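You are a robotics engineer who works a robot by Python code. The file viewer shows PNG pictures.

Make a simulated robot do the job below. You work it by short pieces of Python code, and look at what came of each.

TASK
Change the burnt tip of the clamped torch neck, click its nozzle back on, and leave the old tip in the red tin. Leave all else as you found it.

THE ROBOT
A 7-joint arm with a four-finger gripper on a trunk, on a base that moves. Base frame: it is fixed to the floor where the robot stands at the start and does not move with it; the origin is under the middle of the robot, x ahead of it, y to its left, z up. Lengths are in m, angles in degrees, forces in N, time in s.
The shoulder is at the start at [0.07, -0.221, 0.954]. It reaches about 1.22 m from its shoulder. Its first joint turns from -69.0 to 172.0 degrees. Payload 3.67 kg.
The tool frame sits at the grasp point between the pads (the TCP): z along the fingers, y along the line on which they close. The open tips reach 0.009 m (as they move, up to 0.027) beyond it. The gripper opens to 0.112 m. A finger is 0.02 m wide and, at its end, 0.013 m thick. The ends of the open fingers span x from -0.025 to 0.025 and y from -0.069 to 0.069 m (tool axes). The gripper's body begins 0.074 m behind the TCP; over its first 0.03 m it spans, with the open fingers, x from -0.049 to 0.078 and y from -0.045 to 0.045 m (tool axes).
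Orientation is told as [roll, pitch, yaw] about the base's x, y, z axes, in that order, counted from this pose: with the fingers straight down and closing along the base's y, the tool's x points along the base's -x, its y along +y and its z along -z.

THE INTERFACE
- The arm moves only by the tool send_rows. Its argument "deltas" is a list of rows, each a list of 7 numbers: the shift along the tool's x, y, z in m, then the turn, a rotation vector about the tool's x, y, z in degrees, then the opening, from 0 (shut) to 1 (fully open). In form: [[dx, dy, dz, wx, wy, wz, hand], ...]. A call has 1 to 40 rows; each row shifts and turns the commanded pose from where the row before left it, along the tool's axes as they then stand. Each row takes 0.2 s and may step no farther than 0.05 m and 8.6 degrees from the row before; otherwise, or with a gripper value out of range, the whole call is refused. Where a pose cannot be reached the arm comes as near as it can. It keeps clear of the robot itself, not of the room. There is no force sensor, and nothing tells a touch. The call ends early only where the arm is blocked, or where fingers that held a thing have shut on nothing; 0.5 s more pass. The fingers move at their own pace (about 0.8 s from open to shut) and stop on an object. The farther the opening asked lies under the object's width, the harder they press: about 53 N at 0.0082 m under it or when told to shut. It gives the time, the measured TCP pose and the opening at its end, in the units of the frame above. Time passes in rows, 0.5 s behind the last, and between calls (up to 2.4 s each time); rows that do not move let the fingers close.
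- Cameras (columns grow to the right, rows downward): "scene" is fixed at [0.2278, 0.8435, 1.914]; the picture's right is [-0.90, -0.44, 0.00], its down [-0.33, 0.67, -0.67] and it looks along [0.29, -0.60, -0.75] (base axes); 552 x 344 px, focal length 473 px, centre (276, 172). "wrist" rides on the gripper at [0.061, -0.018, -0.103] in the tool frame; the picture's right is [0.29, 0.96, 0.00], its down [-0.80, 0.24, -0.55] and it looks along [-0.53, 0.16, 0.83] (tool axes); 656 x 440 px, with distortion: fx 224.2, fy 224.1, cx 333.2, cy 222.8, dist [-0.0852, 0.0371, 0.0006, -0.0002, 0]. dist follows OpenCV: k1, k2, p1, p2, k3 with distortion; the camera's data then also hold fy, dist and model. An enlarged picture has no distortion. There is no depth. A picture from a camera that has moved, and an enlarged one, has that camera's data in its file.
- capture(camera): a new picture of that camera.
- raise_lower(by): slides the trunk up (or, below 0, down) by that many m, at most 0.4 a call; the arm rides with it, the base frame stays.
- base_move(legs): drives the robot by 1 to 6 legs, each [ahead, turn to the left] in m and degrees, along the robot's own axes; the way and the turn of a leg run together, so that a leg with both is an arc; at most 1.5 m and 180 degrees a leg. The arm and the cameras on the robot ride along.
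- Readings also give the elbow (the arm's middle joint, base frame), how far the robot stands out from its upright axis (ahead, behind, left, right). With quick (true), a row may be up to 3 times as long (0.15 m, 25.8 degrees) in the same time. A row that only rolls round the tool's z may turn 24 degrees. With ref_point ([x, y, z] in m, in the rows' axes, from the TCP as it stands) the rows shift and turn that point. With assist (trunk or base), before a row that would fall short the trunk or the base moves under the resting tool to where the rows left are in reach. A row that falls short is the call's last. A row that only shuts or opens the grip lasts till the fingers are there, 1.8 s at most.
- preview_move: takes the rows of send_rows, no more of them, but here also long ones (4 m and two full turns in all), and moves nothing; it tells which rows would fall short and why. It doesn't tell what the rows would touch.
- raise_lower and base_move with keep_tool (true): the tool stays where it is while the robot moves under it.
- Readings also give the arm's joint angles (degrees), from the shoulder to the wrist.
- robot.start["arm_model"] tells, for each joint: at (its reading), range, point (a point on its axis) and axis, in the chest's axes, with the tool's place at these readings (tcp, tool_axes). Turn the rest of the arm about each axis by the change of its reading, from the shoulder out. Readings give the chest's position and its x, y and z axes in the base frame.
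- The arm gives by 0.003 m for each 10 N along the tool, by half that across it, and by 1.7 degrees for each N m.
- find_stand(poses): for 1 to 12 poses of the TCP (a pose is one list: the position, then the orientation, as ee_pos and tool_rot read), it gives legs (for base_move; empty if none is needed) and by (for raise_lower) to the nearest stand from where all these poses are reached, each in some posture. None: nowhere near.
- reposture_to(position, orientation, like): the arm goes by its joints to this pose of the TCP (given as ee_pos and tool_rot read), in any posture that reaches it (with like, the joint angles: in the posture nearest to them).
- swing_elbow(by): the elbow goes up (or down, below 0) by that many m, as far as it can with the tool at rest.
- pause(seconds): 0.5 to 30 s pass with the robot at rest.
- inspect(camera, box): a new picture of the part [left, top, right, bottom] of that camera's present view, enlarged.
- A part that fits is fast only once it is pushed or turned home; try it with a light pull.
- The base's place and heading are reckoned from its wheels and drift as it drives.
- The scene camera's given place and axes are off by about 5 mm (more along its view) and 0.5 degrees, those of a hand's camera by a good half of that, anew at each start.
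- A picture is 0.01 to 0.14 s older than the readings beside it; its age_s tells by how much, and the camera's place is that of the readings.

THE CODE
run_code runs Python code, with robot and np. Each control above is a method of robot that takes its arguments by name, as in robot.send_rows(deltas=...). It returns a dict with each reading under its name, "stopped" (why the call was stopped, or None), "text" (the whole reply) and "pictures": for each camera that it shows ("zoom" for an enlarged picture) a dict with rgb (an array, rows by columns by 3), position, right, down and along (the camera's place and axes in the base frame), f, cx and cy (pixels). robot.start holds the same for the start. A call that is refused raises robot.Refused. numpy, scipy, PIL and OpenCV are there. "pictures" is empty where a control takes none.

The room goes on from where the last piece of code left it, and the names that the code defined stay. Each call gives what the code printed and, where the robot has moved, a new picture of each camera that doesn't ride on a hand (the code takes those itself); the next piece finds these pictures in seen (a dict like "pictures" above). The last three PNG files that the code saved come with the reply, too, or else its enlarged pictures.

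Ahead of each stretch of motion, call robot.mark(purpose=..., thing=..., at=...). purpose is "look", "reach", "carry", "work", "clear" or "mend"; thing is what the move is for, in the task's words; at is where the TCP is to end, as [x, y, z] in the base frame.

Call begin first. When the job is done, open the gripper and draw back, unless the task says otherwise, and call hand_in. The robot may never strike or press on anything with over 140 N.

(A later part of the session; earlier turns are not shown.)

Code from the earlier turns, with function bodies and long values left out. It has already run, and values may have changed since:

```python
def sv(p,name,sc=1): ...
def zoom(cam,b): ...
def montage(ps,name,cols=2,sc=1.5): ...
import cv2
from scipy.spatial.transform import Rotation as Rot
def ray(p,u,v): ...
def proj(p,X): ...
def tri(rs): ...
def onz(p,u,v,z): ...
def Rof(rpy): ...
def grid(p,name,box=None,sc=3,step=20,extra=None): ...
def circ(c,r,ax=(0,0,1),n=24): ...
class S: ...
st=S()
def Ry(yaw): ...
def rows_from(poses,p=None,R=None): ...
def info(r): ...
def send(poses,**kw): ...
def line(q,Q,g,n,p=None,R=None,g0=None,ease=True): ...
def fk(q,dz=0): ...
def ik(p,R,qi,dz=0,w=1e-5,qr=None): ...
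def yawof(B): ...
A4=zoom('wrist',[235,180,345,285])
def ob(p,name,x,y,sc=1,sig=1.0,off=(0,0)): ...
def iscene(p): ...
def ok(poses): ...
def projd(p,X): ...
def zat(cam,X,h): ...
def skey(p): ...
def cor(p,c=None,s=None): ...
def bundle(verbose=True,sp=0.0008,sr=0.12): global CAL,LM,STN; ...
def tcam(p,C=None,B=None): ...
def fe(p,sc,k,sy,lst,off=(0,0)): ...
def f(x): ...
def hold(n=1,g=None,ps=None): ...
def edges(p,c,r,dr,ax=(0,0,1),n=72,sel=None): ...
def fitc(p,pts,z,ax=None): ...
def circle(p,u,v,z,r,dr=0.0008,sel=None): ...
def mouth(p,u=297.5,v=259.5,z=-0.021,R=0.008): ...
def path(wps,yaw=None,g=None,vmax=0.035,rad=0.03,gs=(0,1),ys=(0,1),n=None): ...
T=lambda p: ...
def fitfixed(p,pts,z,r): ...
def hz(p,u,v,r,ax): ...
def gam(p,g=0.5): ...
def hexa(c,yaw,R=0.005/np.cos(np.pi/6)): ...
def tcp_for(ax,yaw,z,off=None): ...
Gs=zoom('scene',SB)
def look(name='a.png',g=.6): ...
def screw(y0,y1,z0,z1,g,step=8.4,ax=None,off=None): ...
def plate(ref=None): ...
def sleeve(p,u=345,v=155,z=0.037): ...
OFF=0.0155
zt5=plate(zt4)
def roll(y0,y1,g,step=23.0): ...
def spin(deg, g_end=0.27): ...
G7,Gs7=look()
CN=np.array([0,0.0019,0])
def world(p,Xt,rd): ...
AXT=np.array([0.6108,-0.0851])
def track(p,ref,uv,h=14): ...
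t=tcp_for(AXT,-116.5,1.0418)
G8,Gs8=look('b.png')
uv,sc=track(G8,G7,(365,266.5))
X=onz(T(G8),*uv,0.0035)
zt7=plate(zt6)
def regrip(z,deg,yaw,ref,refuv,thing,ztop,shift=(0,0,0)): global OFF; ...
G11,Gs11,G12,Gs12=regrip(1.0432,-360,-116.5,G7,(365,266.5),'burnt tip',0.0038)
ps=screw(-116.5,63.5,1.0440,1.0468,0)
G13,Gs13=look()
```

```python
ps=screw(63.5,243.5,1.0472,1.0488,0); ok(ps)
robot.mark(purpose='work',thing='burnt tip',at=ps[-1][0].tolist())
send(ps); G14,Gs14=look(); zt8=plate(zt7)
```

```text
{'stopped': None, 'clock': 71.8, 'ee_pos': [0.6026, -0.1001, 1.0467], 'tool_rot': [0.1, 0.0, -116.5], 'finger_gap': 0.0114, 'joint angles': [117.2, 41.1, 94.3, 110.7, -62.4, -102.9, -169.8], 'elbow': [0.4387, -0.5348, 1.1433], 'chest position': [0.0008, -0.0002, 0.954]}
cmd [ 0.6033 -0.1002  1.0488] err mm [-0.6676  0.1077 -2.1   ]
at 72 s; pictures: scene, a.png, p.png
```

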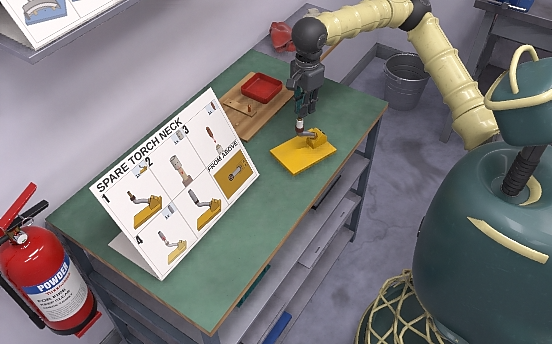

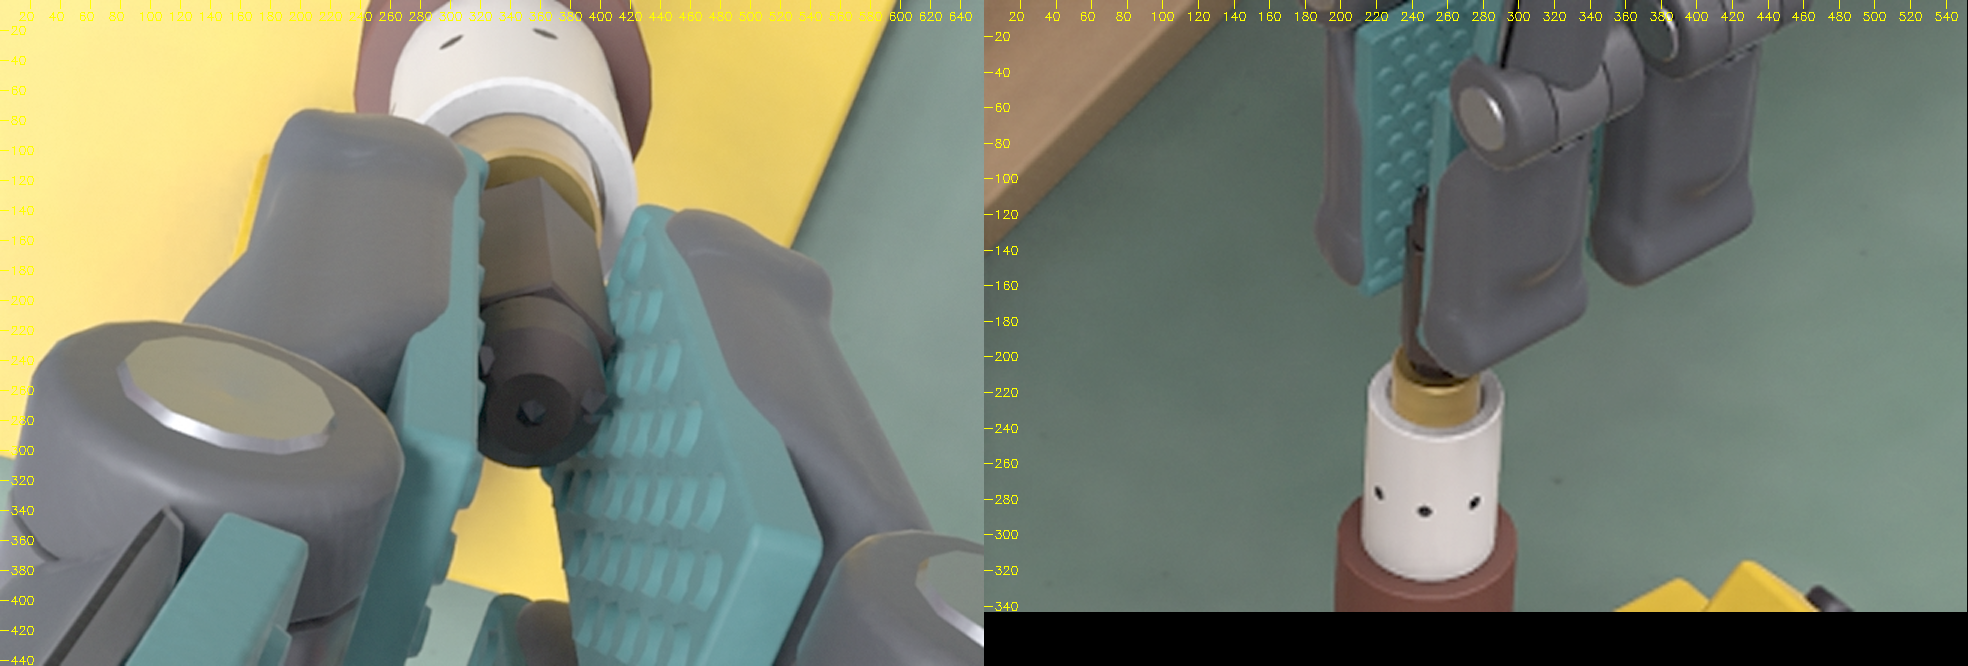

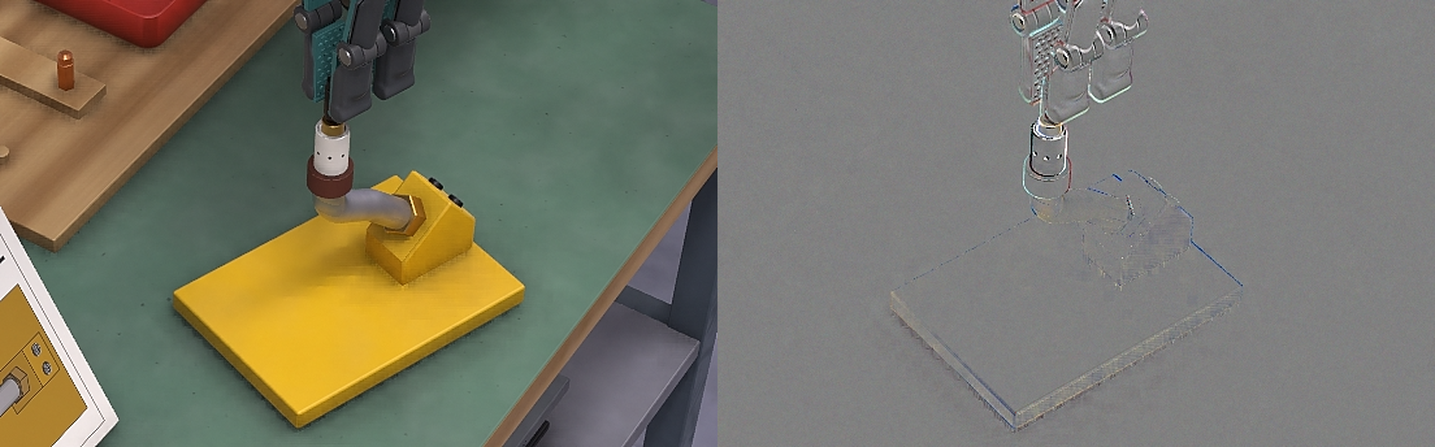

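```python
G15,Gs15,G16,Gs16=regrip(1.0442,-360,-116.5,G7,(365,266.5),'burnt tip',0.0040)
montage([grid(gam(g,.6),None,box=[190,90,310,300],sc=4) for g in (Gs,Gs7,Gs11,Gs15)],'a.png',cols=4,sc=1)
```

```text
{'stopped': None, 'clock': 77.3, 'ee_pos': [0.6021, -0.0985, 1.0457], 'tool_rot': [-0.1, -0.2, -116.8], 'finger_gap': 0.0224, 'joint angles': [166.3, 14.8, 27.3, 110.6, -21.3, -65.3, 150.6], 'elbow': [0.2221, -0.3389, 1.4387], 'chest position': [0.0002, -0.0, 0.954]}
err mm [-1.7839  0.4715  1.5   ]
open [358.283  267.6382] 0.91866034 [0.0176 0.0017 0.004 ]
{'stopped': None, 'clock': 78.3, 'ee_pos': [0.6024, -0.0984, 1.0452], 'tool_rot': [-0.1, -0.2, -116.8], 'finger_gap': 0.0114, 'joint angles': [166.3, 14.8, 27.3, 110.6, -21.2, -65.2, 150.6], 'elbow': [0.2221, -0.3389, 1.4387], 'chest position': [0.0003, -0.0001, 0.954]}
cmd [ 0.6039 -0.099   1.0442] err mm [-1.4839  0.5715  1.    ]
shut [355.1528 272.5443] 0.53104603 [0.0171 0.0016 0.004 ]
at 78 s; pictures: scene, c.png, b.png, a.png
```

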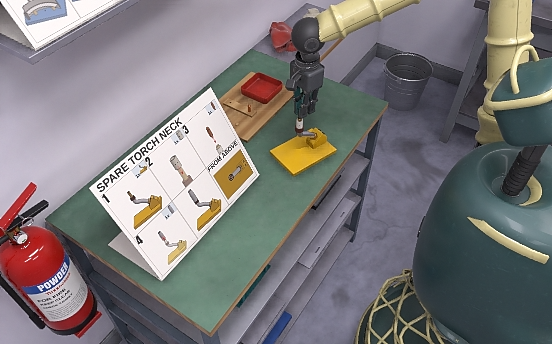

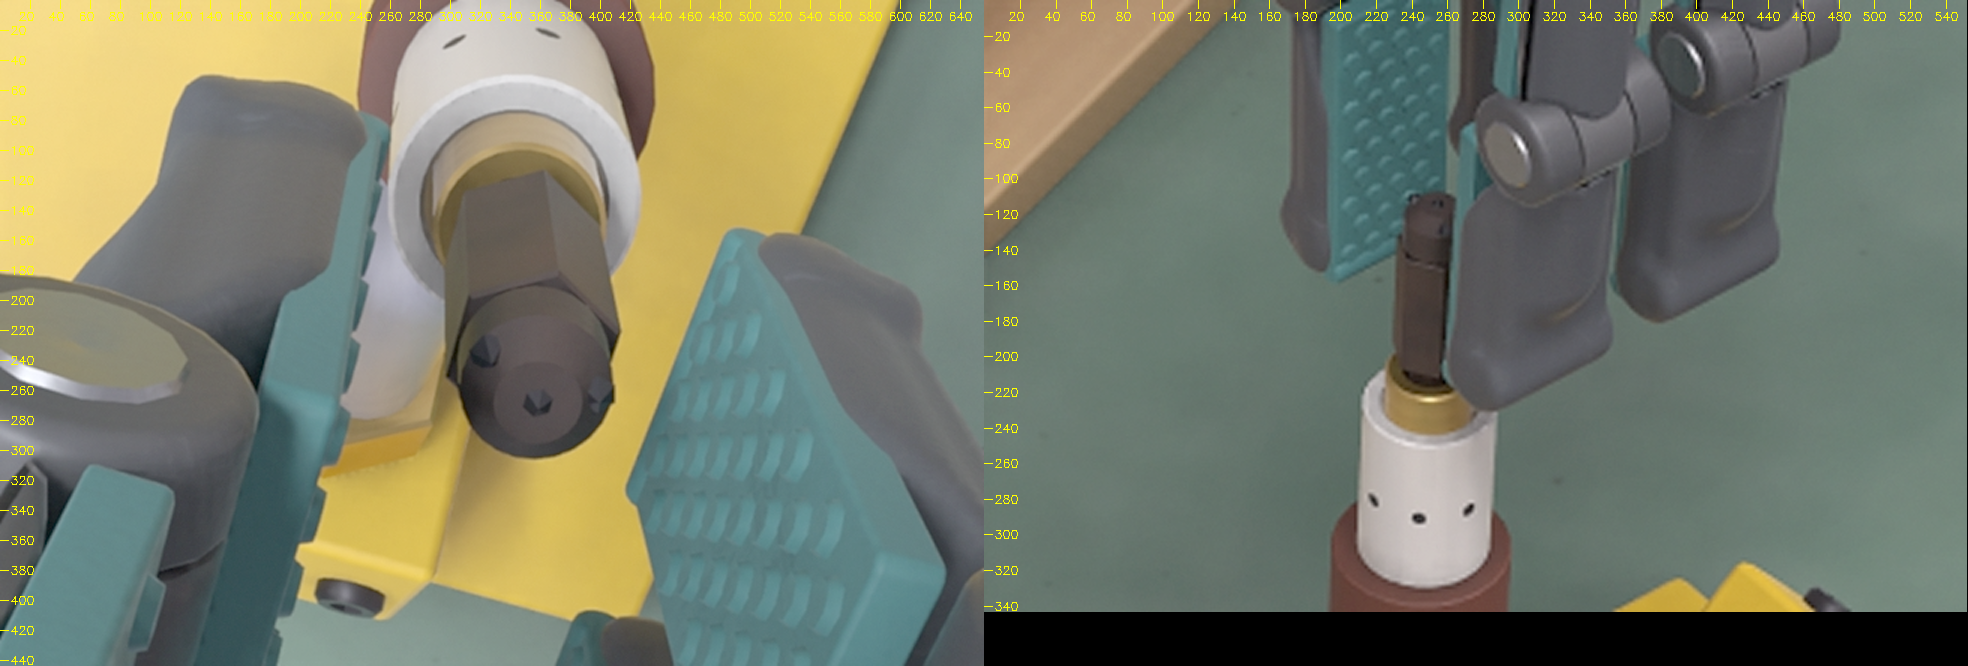

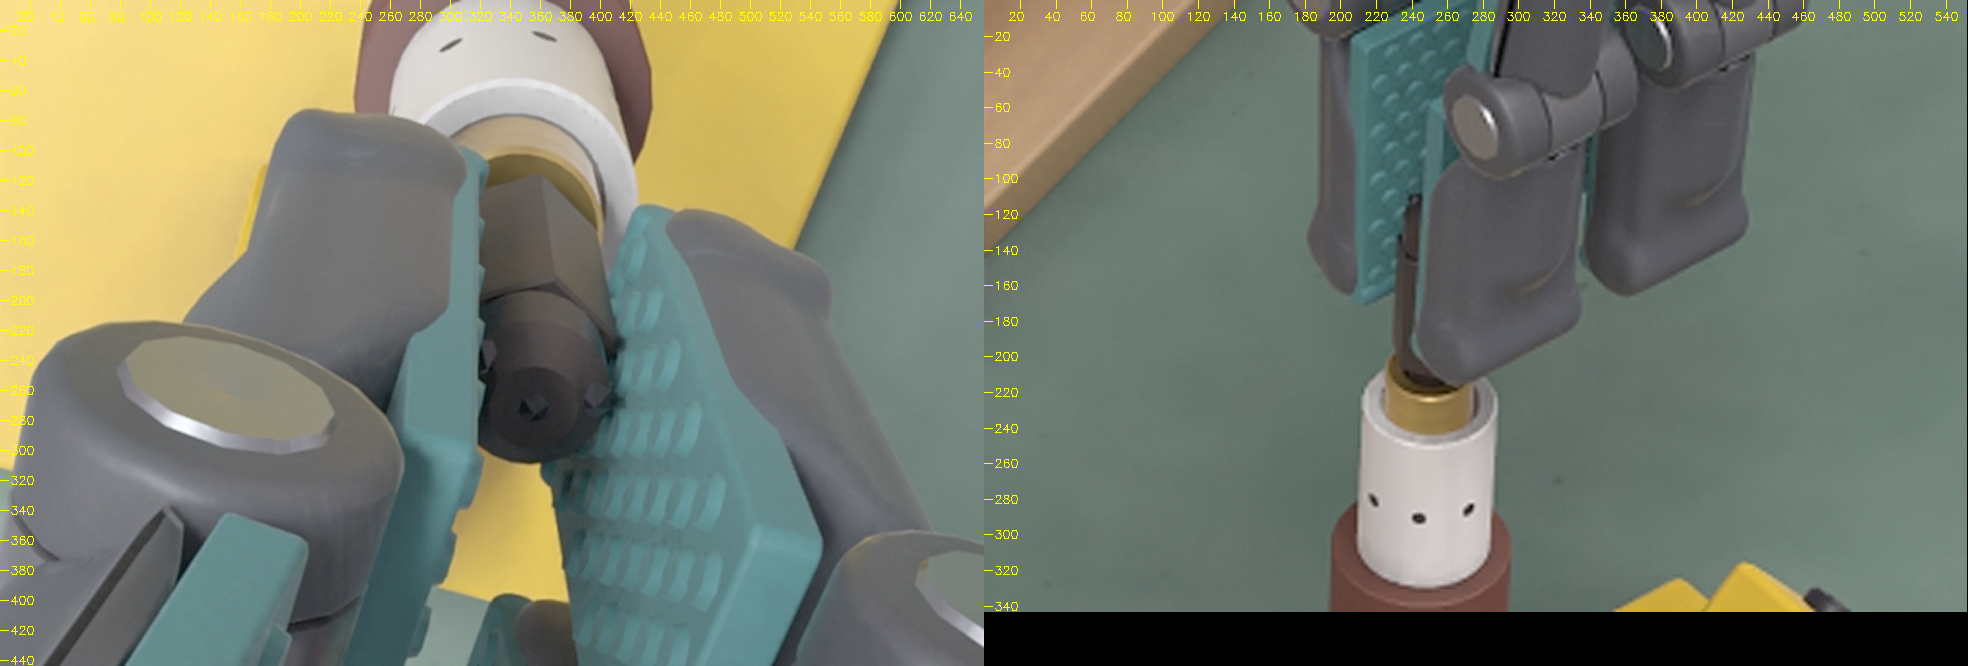

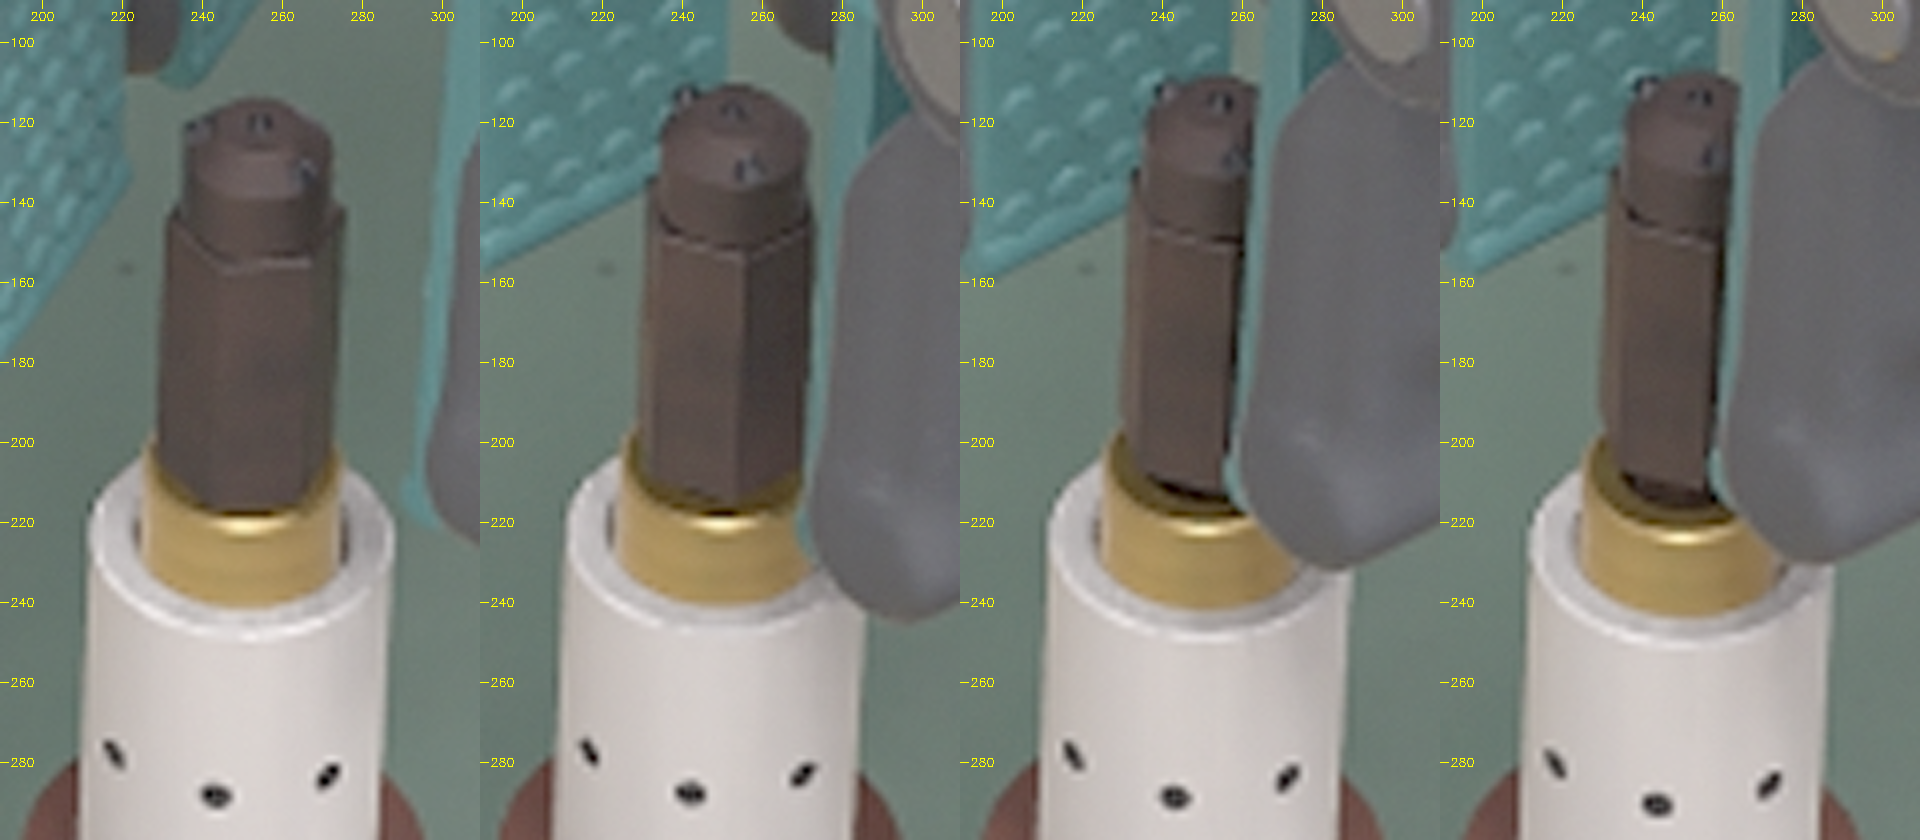

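```python
AXT=np.array([0.6103,-0.0848])
ps=screw(-116.5,63.5,1.0448,1.0474,0); ok(ps)
robot.mark(purpose='work',thing='burnt tip',at=ps[-1][0].tolist())
send(ps); G17,Gs17=look()
montage([grid(gam(g,.7),None,box=[270,40,450,240],sc=3.5) for g in (G13,G16,G17)],'b.png',cols=3,sc=1)
```

```text
{'stopped': None, 'clock': 83.1, 'ee_pos': [0.6176, -0.069, 1.0467], 'tool_rot': [0.0, -0.5, 63.3], 'finger_gap': 0.0114, 'joint angles': [138.5, 34.6, 66.5, 108.1, -51.2, -85.5, 0.3], 'elbow': [0.377, -0.4865, 1.279], 'chest position': [0.0016, 0.0002, 0.955]}
cmd [ 0.6179 -0.0695  1.0474] err mm [-0.3158  0.5251 -0.7   ]
at 83 s; pictures: scene, a.png, b.png
```

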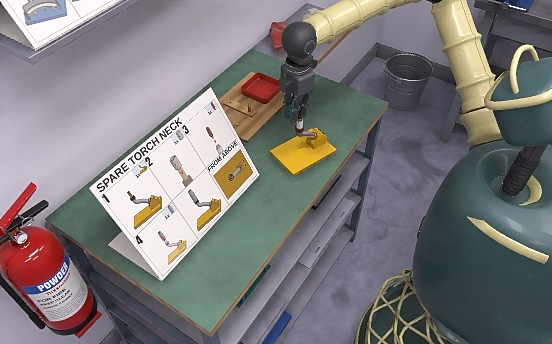

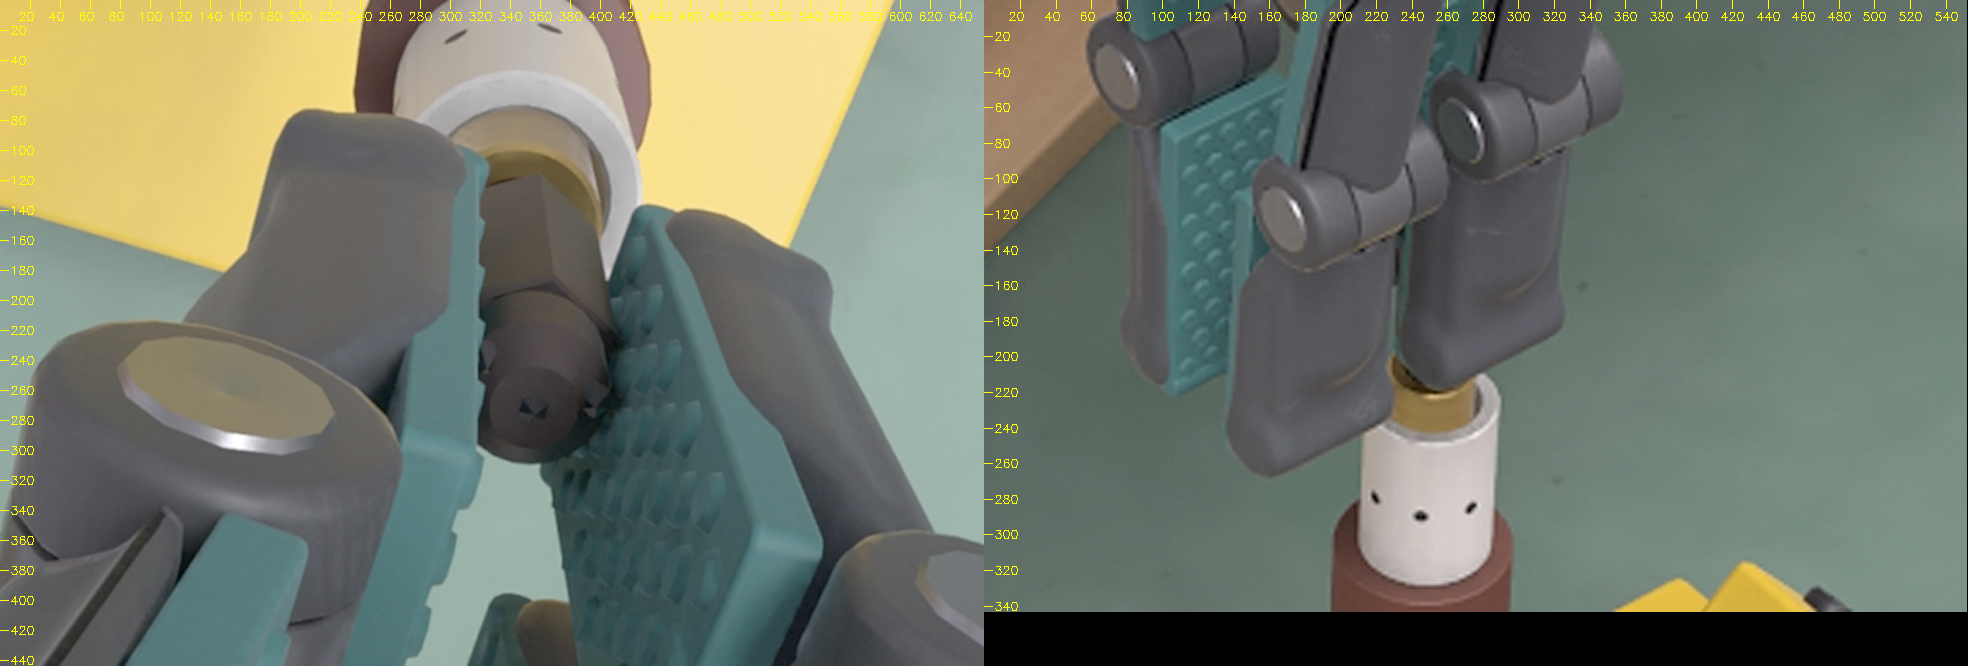

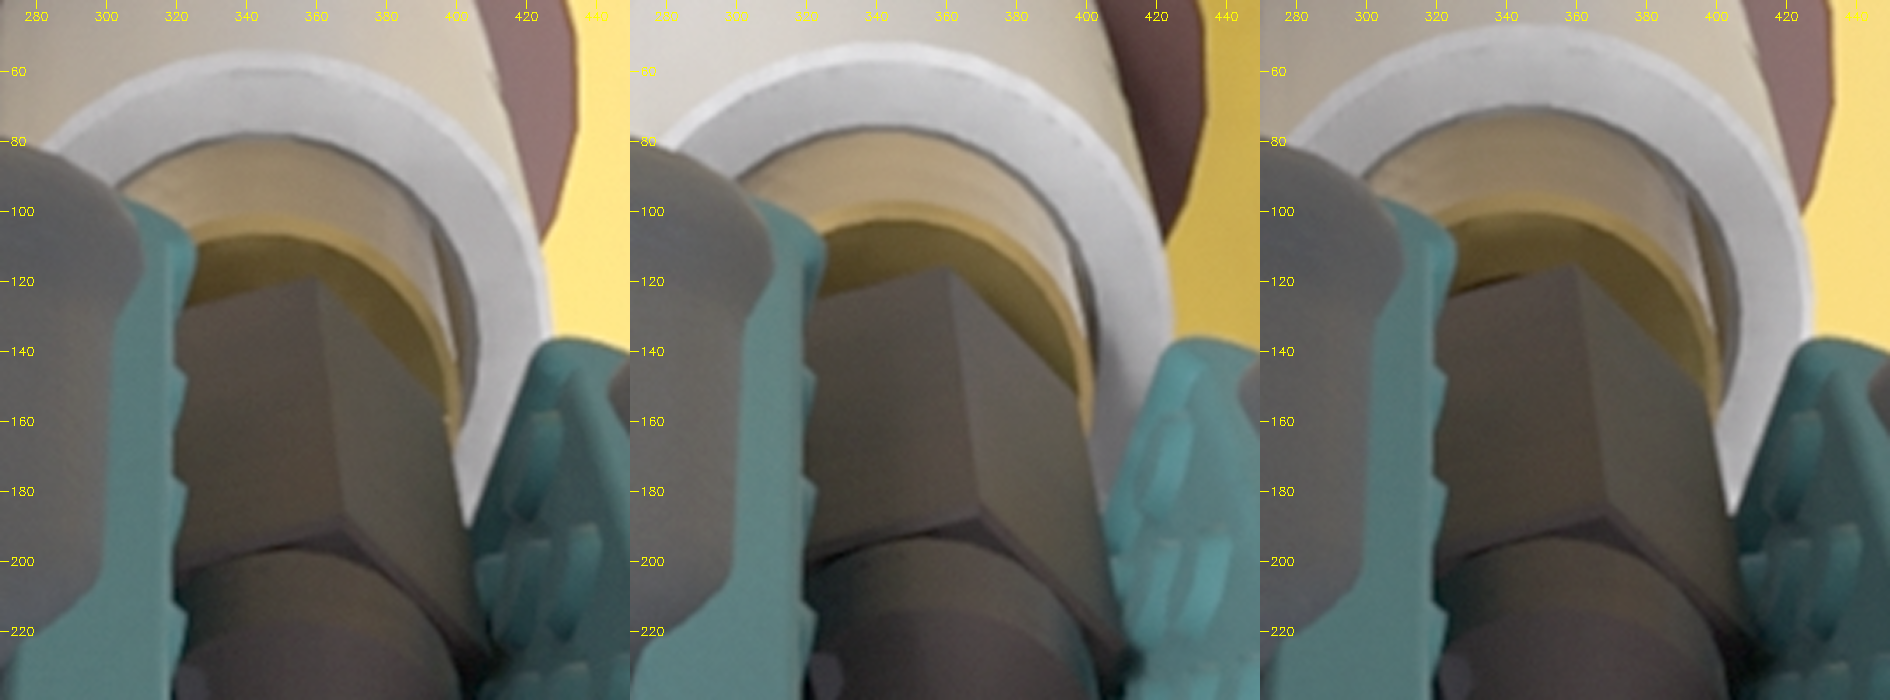

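```python
ps=screw(63.5,243.5,1.0472,1.0478,0); ok(ps)
robot.mark(purpose='work',thing='burnt tip',at=ps[-1][0].tolist())
send(ps); G18,Gs18=look()
montage([grid(gam(g,.7),None,box=[270,40,450,240],sc=3.5) for g in (G14,G16,G18)],'b.png',cols=3,sc=1)
montage([grid(gam(g,.6),None,box=[190,90,310,300],sc=4) for g in (Gs14,Gs16,Gs18)],'c.png',cols=3,sc=1)
```

```text
{'stopped': None, 'clock': 87.9, 'ee_pos': [0.6025, -0.0991, 1.0459], 'tool_rot': [-0.1, 0.2, -116.4], 'finger_gap': 0.0114, 'joint angles': [115.8, 41.1, 95.8, 110.7, -63.0, -103.4, -169.5], 'elbow': [0.443, -0.5364, 1.1396], 'chest position': [0.0012, 0.0, 0.9552]}
cmd [ 0.6027 -0.1001  1.0478] err mm [-0.1842  0.9749 -1.9   ]
at 88 s; pictures: scene, a.png, b.png, c.png
```

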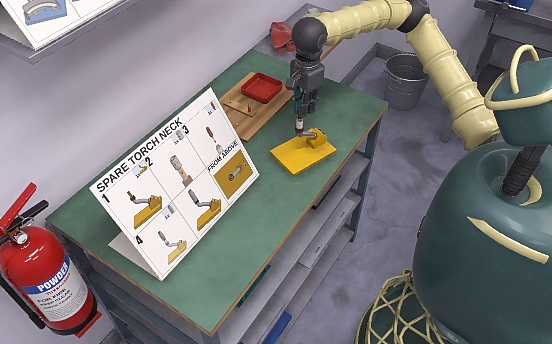

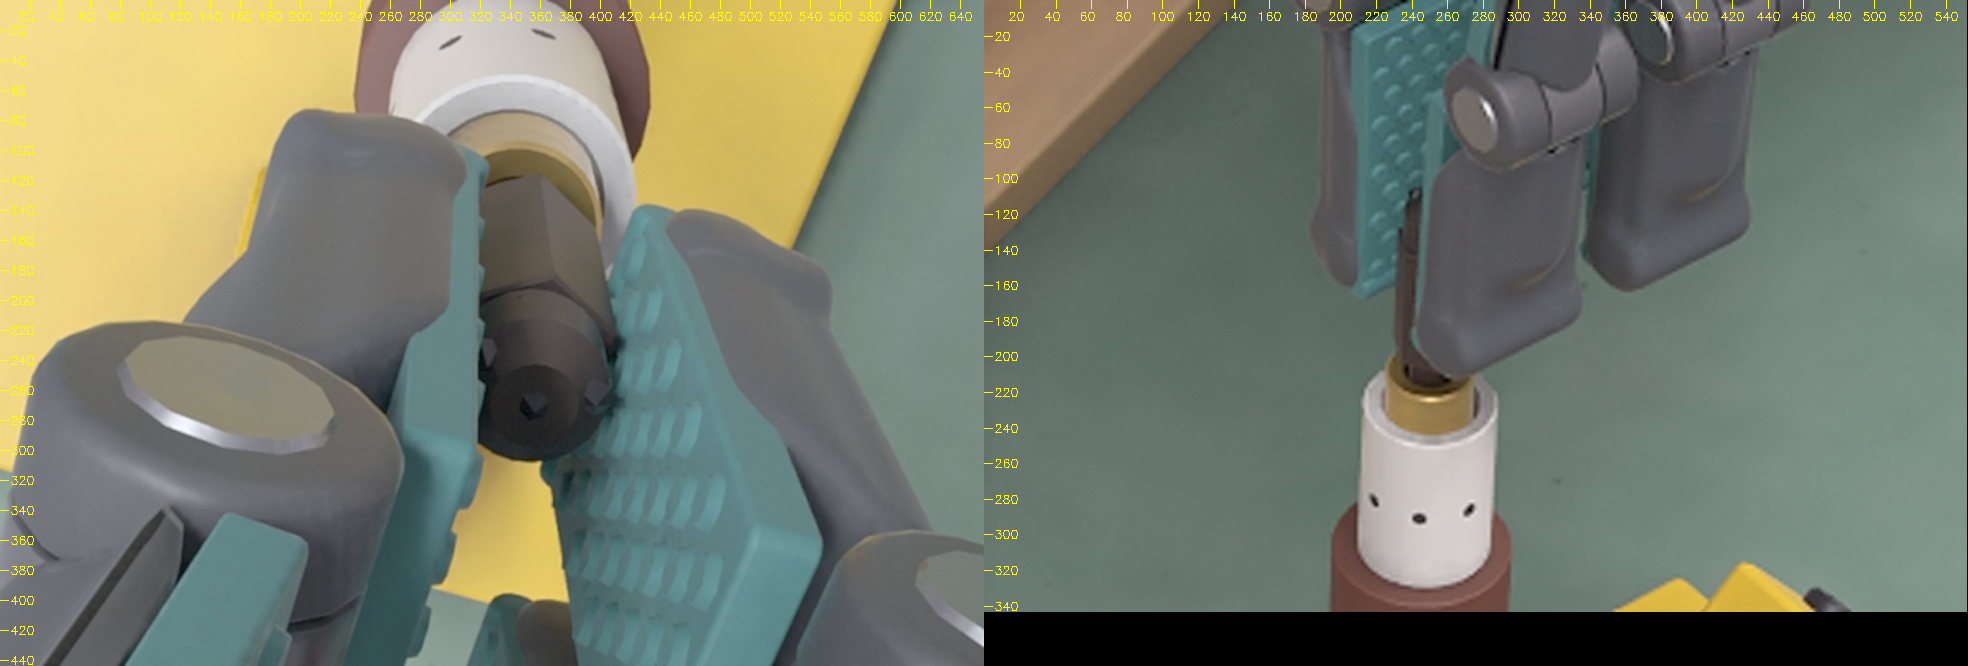

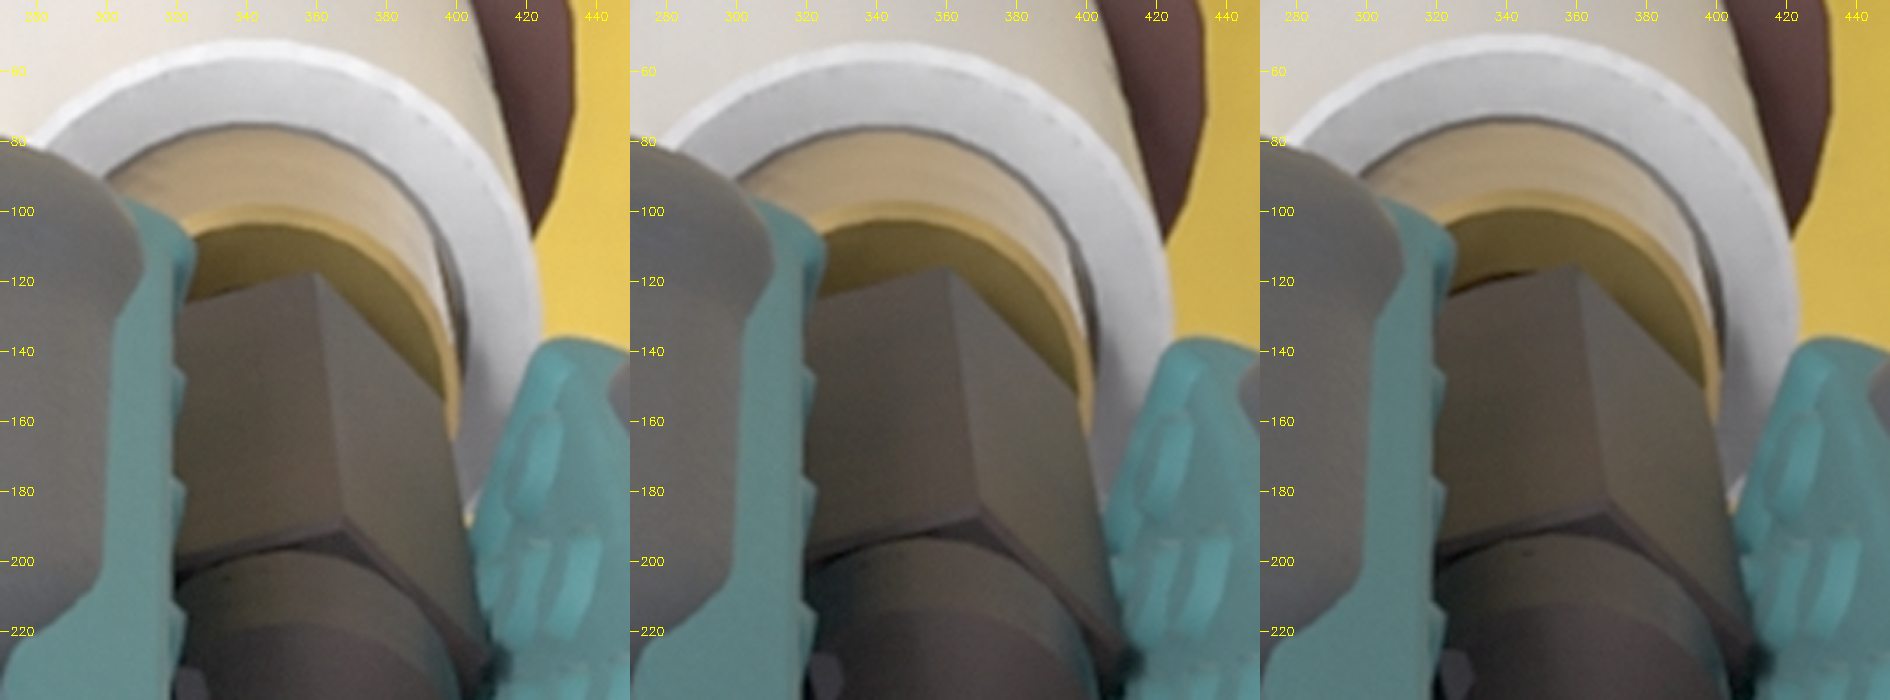

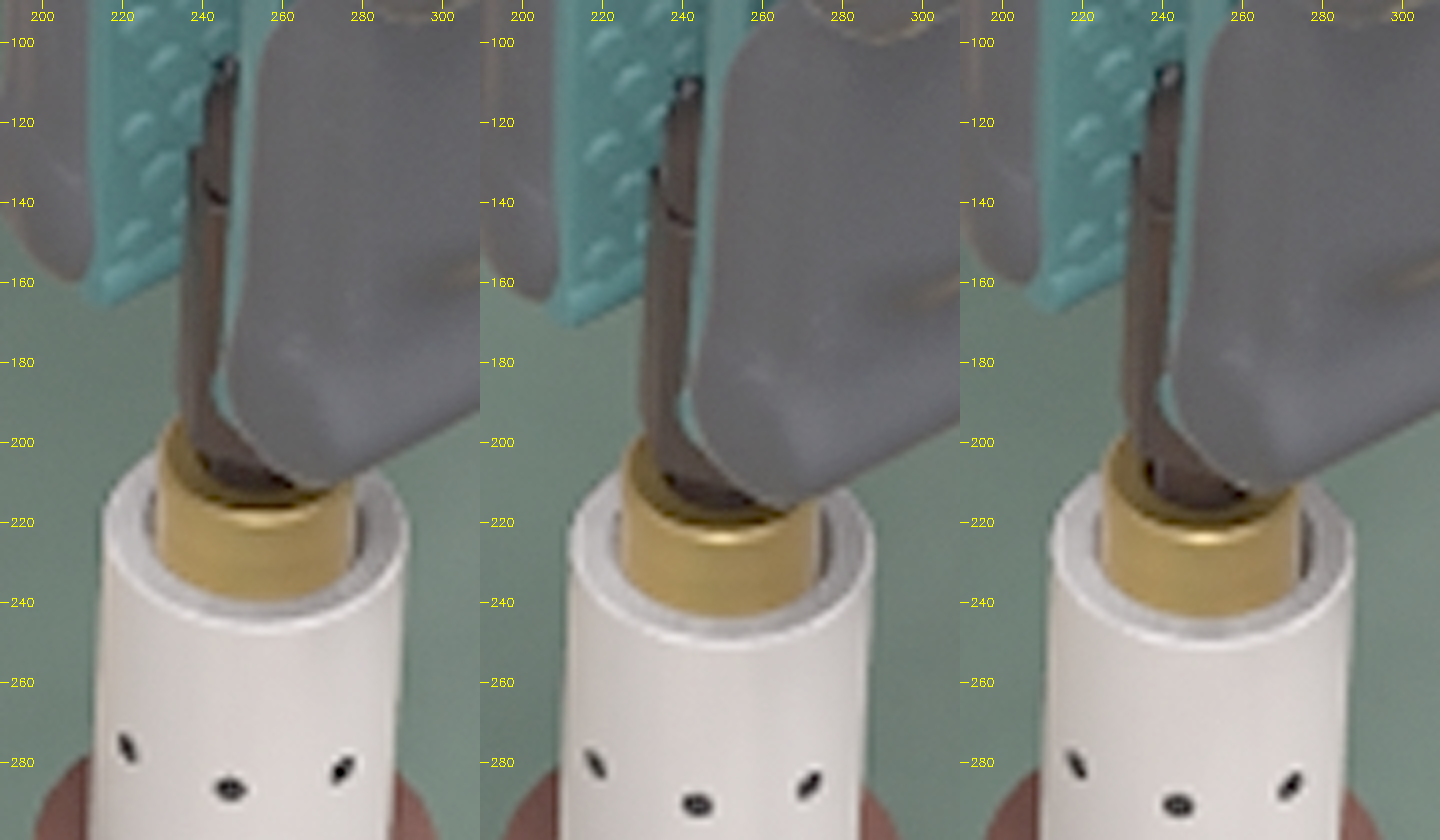

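```python
G19,Gs19,G20,Gs20=regrip(1.0452,-360,-116.5,G7,(365,266.5),'burnt tip',0.0040)
ps=screw(-116.5,63.5,1.0458,1.0482,0); ok(ps)
robot.mark(purpose='work',thing='burnt tip',at=ps[-1][0].tolist())
send(ps); G21,Gs21=look()
montage([grid(gam(g,.7),None,box=[270,40,450,240],sc=3.5) for g in (G17,G20,G21)],'b.png',cols=3,sc=1)
montage([grid(gam(g,.6),None,box=[190,90,310,300],sc=4) for g in (Gs15,Gs19,Gs17,Gs21)],'c.png',cols=4,sc=1)
```

```text
{'stopped': None, 'clock': 92.8, 'ee_pos': [0.6025, -0.099, 1.0457], 'tool_rot': [0.1, -0.3, -116.7], 'finger_gap': 0.0228, 'joint angles': [164.8, 17.3, 30.1, 110.6, -24.7, -66.5, 153.9], 'elbow': [0.2329, -0.3586, 1.4319], 'chest position': [-0.0001, -0.0002, 0.9561]}
err mm [-0.8839 -0.3285  0.5   ]
open [360.0212 281.9002] 0.9105692 [0.0163 0.0023 0.004 ]
{'stopped': None, 'clock': 93.8, 'ee_pos': [0.6027, -0.0994, 1.0454], 'tool_rot': [0.2, -0.2, -116.8], 'finger_gap': 0.0112, 'joint angles': [164.8, 17.3, 30.0, 110.6, -24.7, -66.4, 153.9], 'elbow': [0.2329, -0.3586, 1.4319], 'chest position': [-0.0001, -0.0002, 0.9561]}
cmd [ 0.6034 -0.0987  1.0452] err mm [-0.6839 -0.7285  0.2   ]
shut [355.3347 281.4912] 0.48276773 [0.0163 0.0019 0.004 ]
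{'stopped': None, 'clock': 98.8, 'ee_pos': [0.6169, -0.0707, 1.05], 'tool_rot': [-0.2, 0.0, 63.0], 'finger_gap': 0.0112, 'joint angles': [136.6, 35.1, 69.2, 107.9, -52.6, -87.6, 1.9], 'elbow': [0.3843, -0.4941, 1.2719], 'chest position': [0.0004, -0.0004, 0.9555]}
cmd [ 0.6176 -0.0702  1.0482] err mm [-0.6571 -0.4556  1.8   ]
at 99 s; pictures: scene, a.png, b.png, c.png
```

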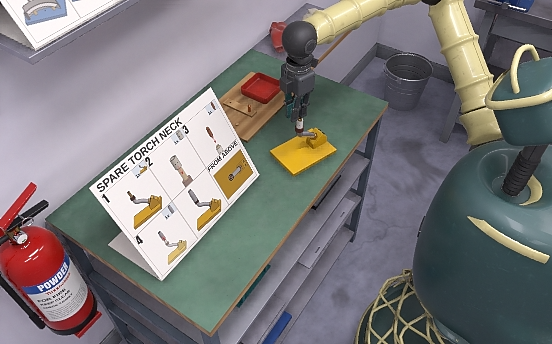

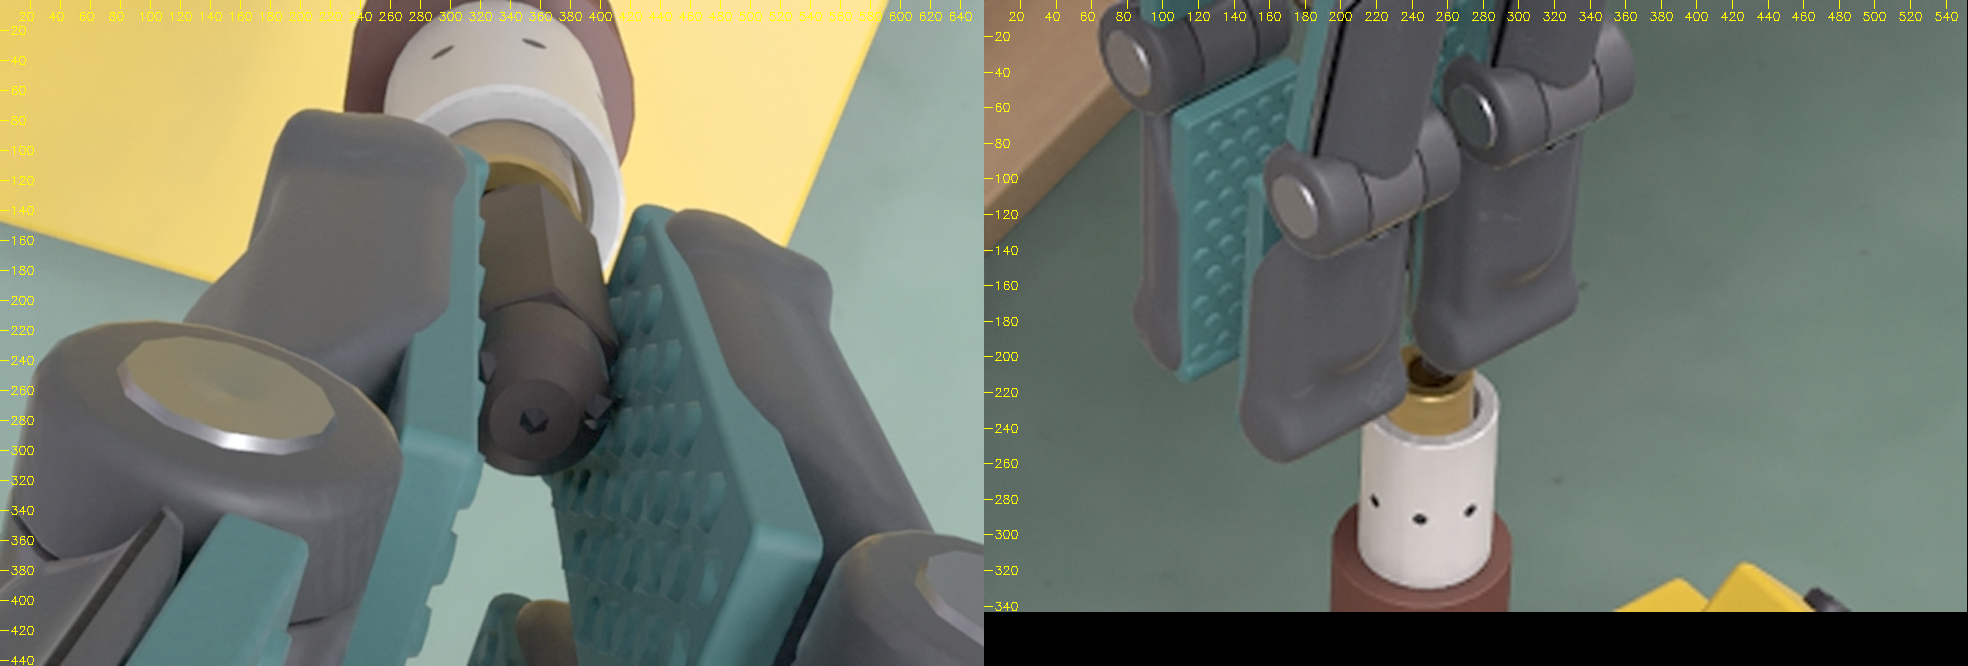

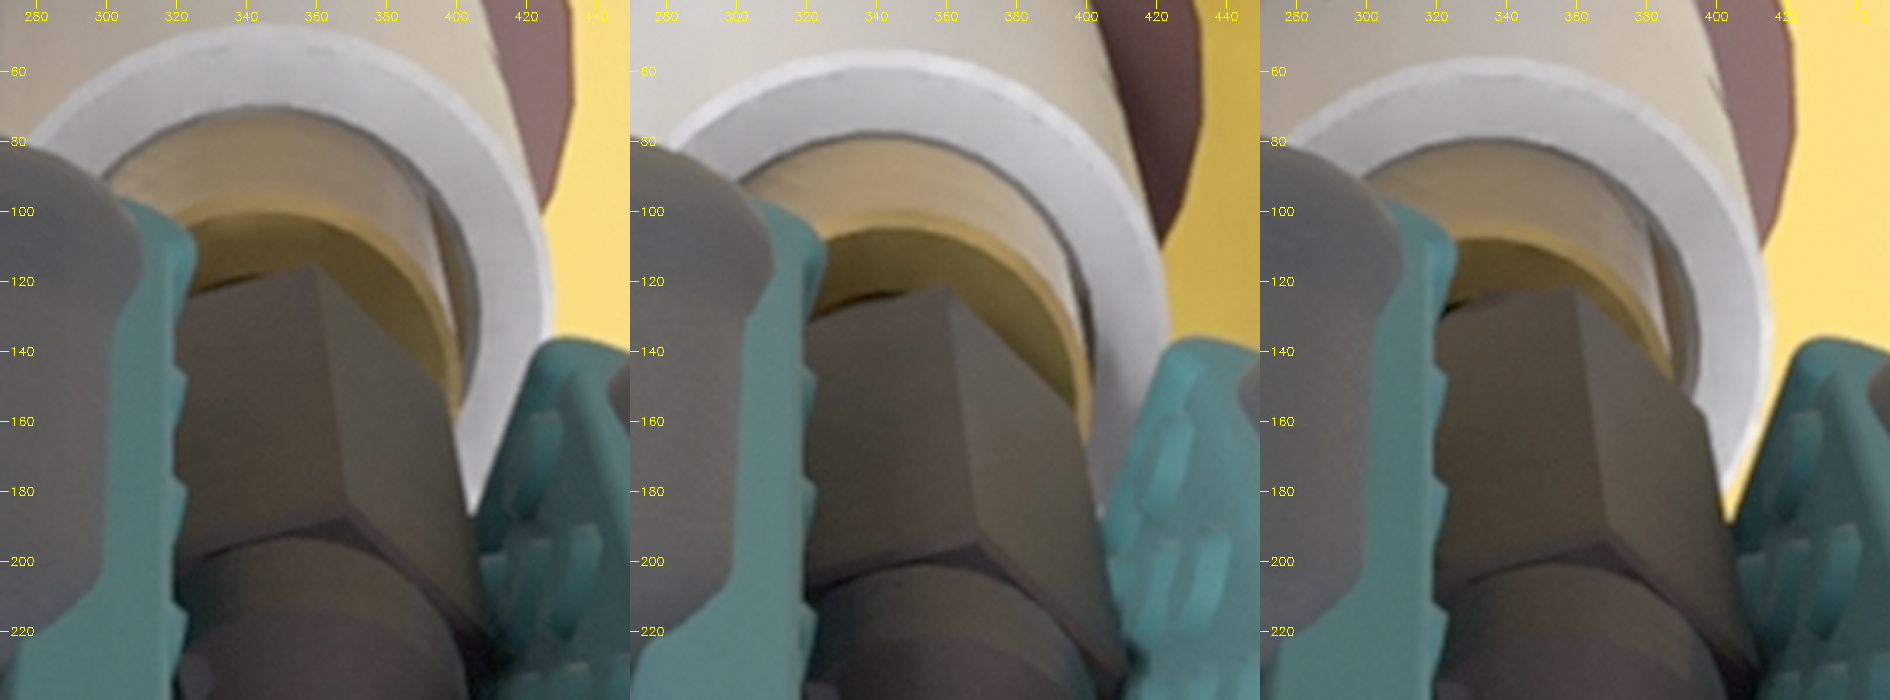

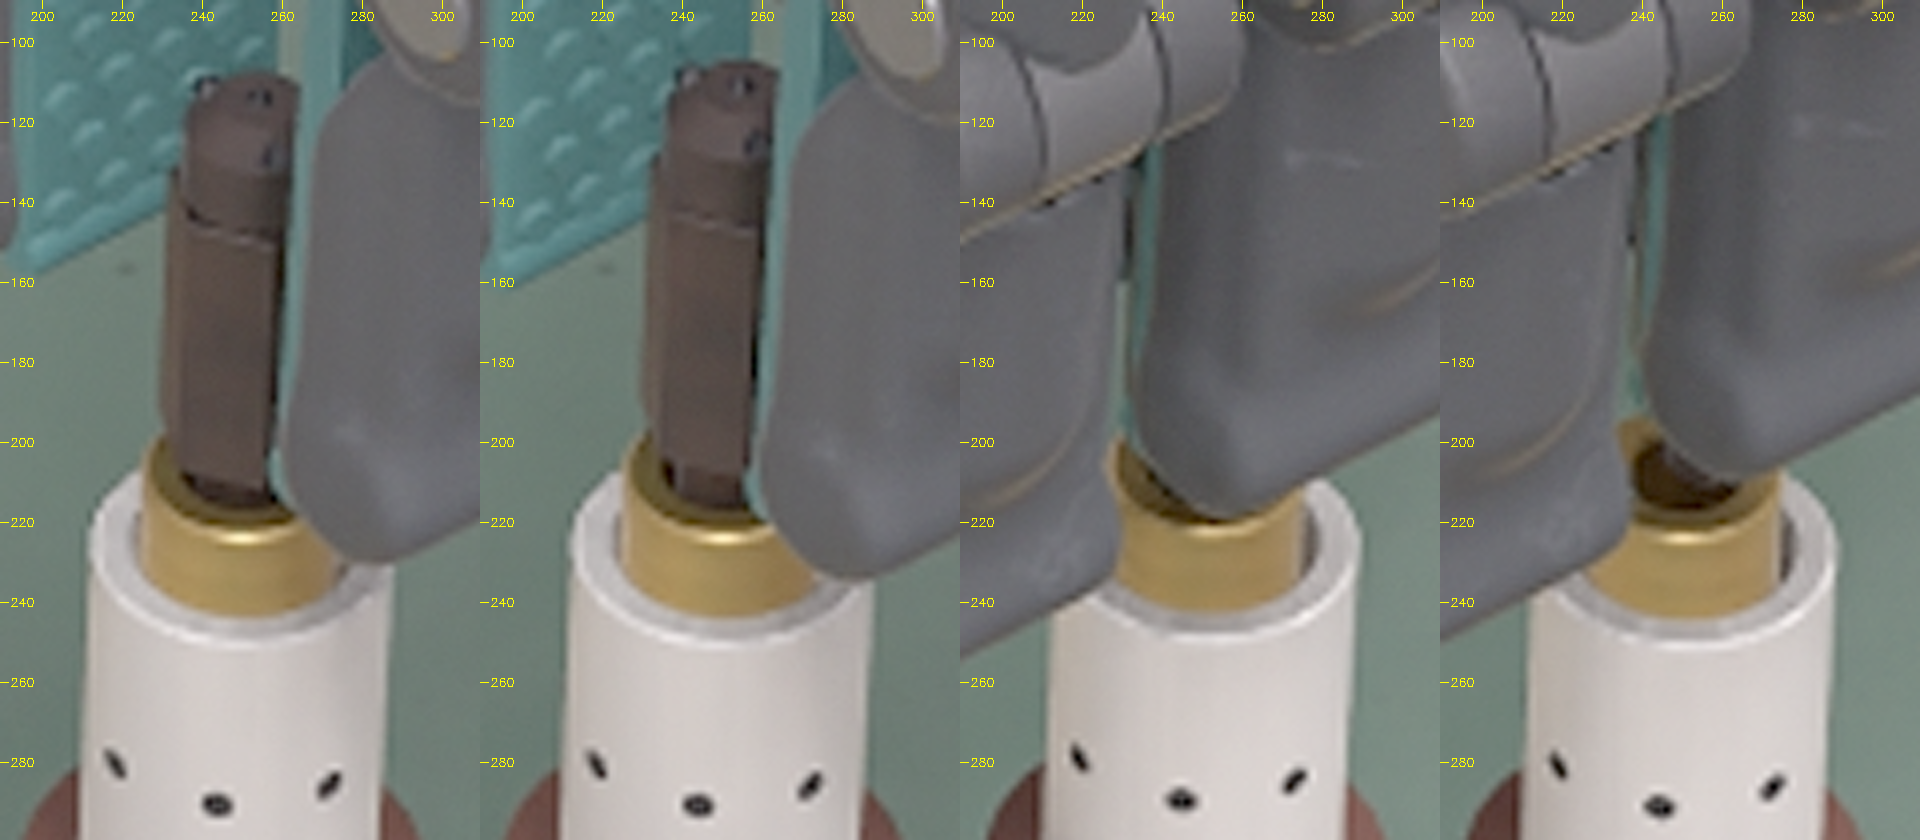

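```python
def sq(c,h,ang,z):
    R=Rot.from_euler('z',ang,degrees=True).as_matrix(); t=np.linspace(-1,1,9)
    P=np.r_[np.c_[t,t*0+1],np.c_[t,t*0-1],np.c_[t*0+1,t],np.c_[t*0-1,t]]*h; return np.c_[P,np.zeros(len(P))]@R.T+[c[0],c[1],z]
c=onz(cor(z_tin),294,85,0.889); print(c)
ex=[sq(c,0.062,-7.5,0.889),sq(c,0.062,-7.5,0.864),[c]]
montage([grid(cor(A4),None,sc=1.5,extra=ex),grid(cor(z_tin),None,sc=1.78,extra=ex)],'a.png',sc=1)
```

```text
[ 0.8509 -0.3058  0.889 ]
at 99 s; pictures: a.png
```

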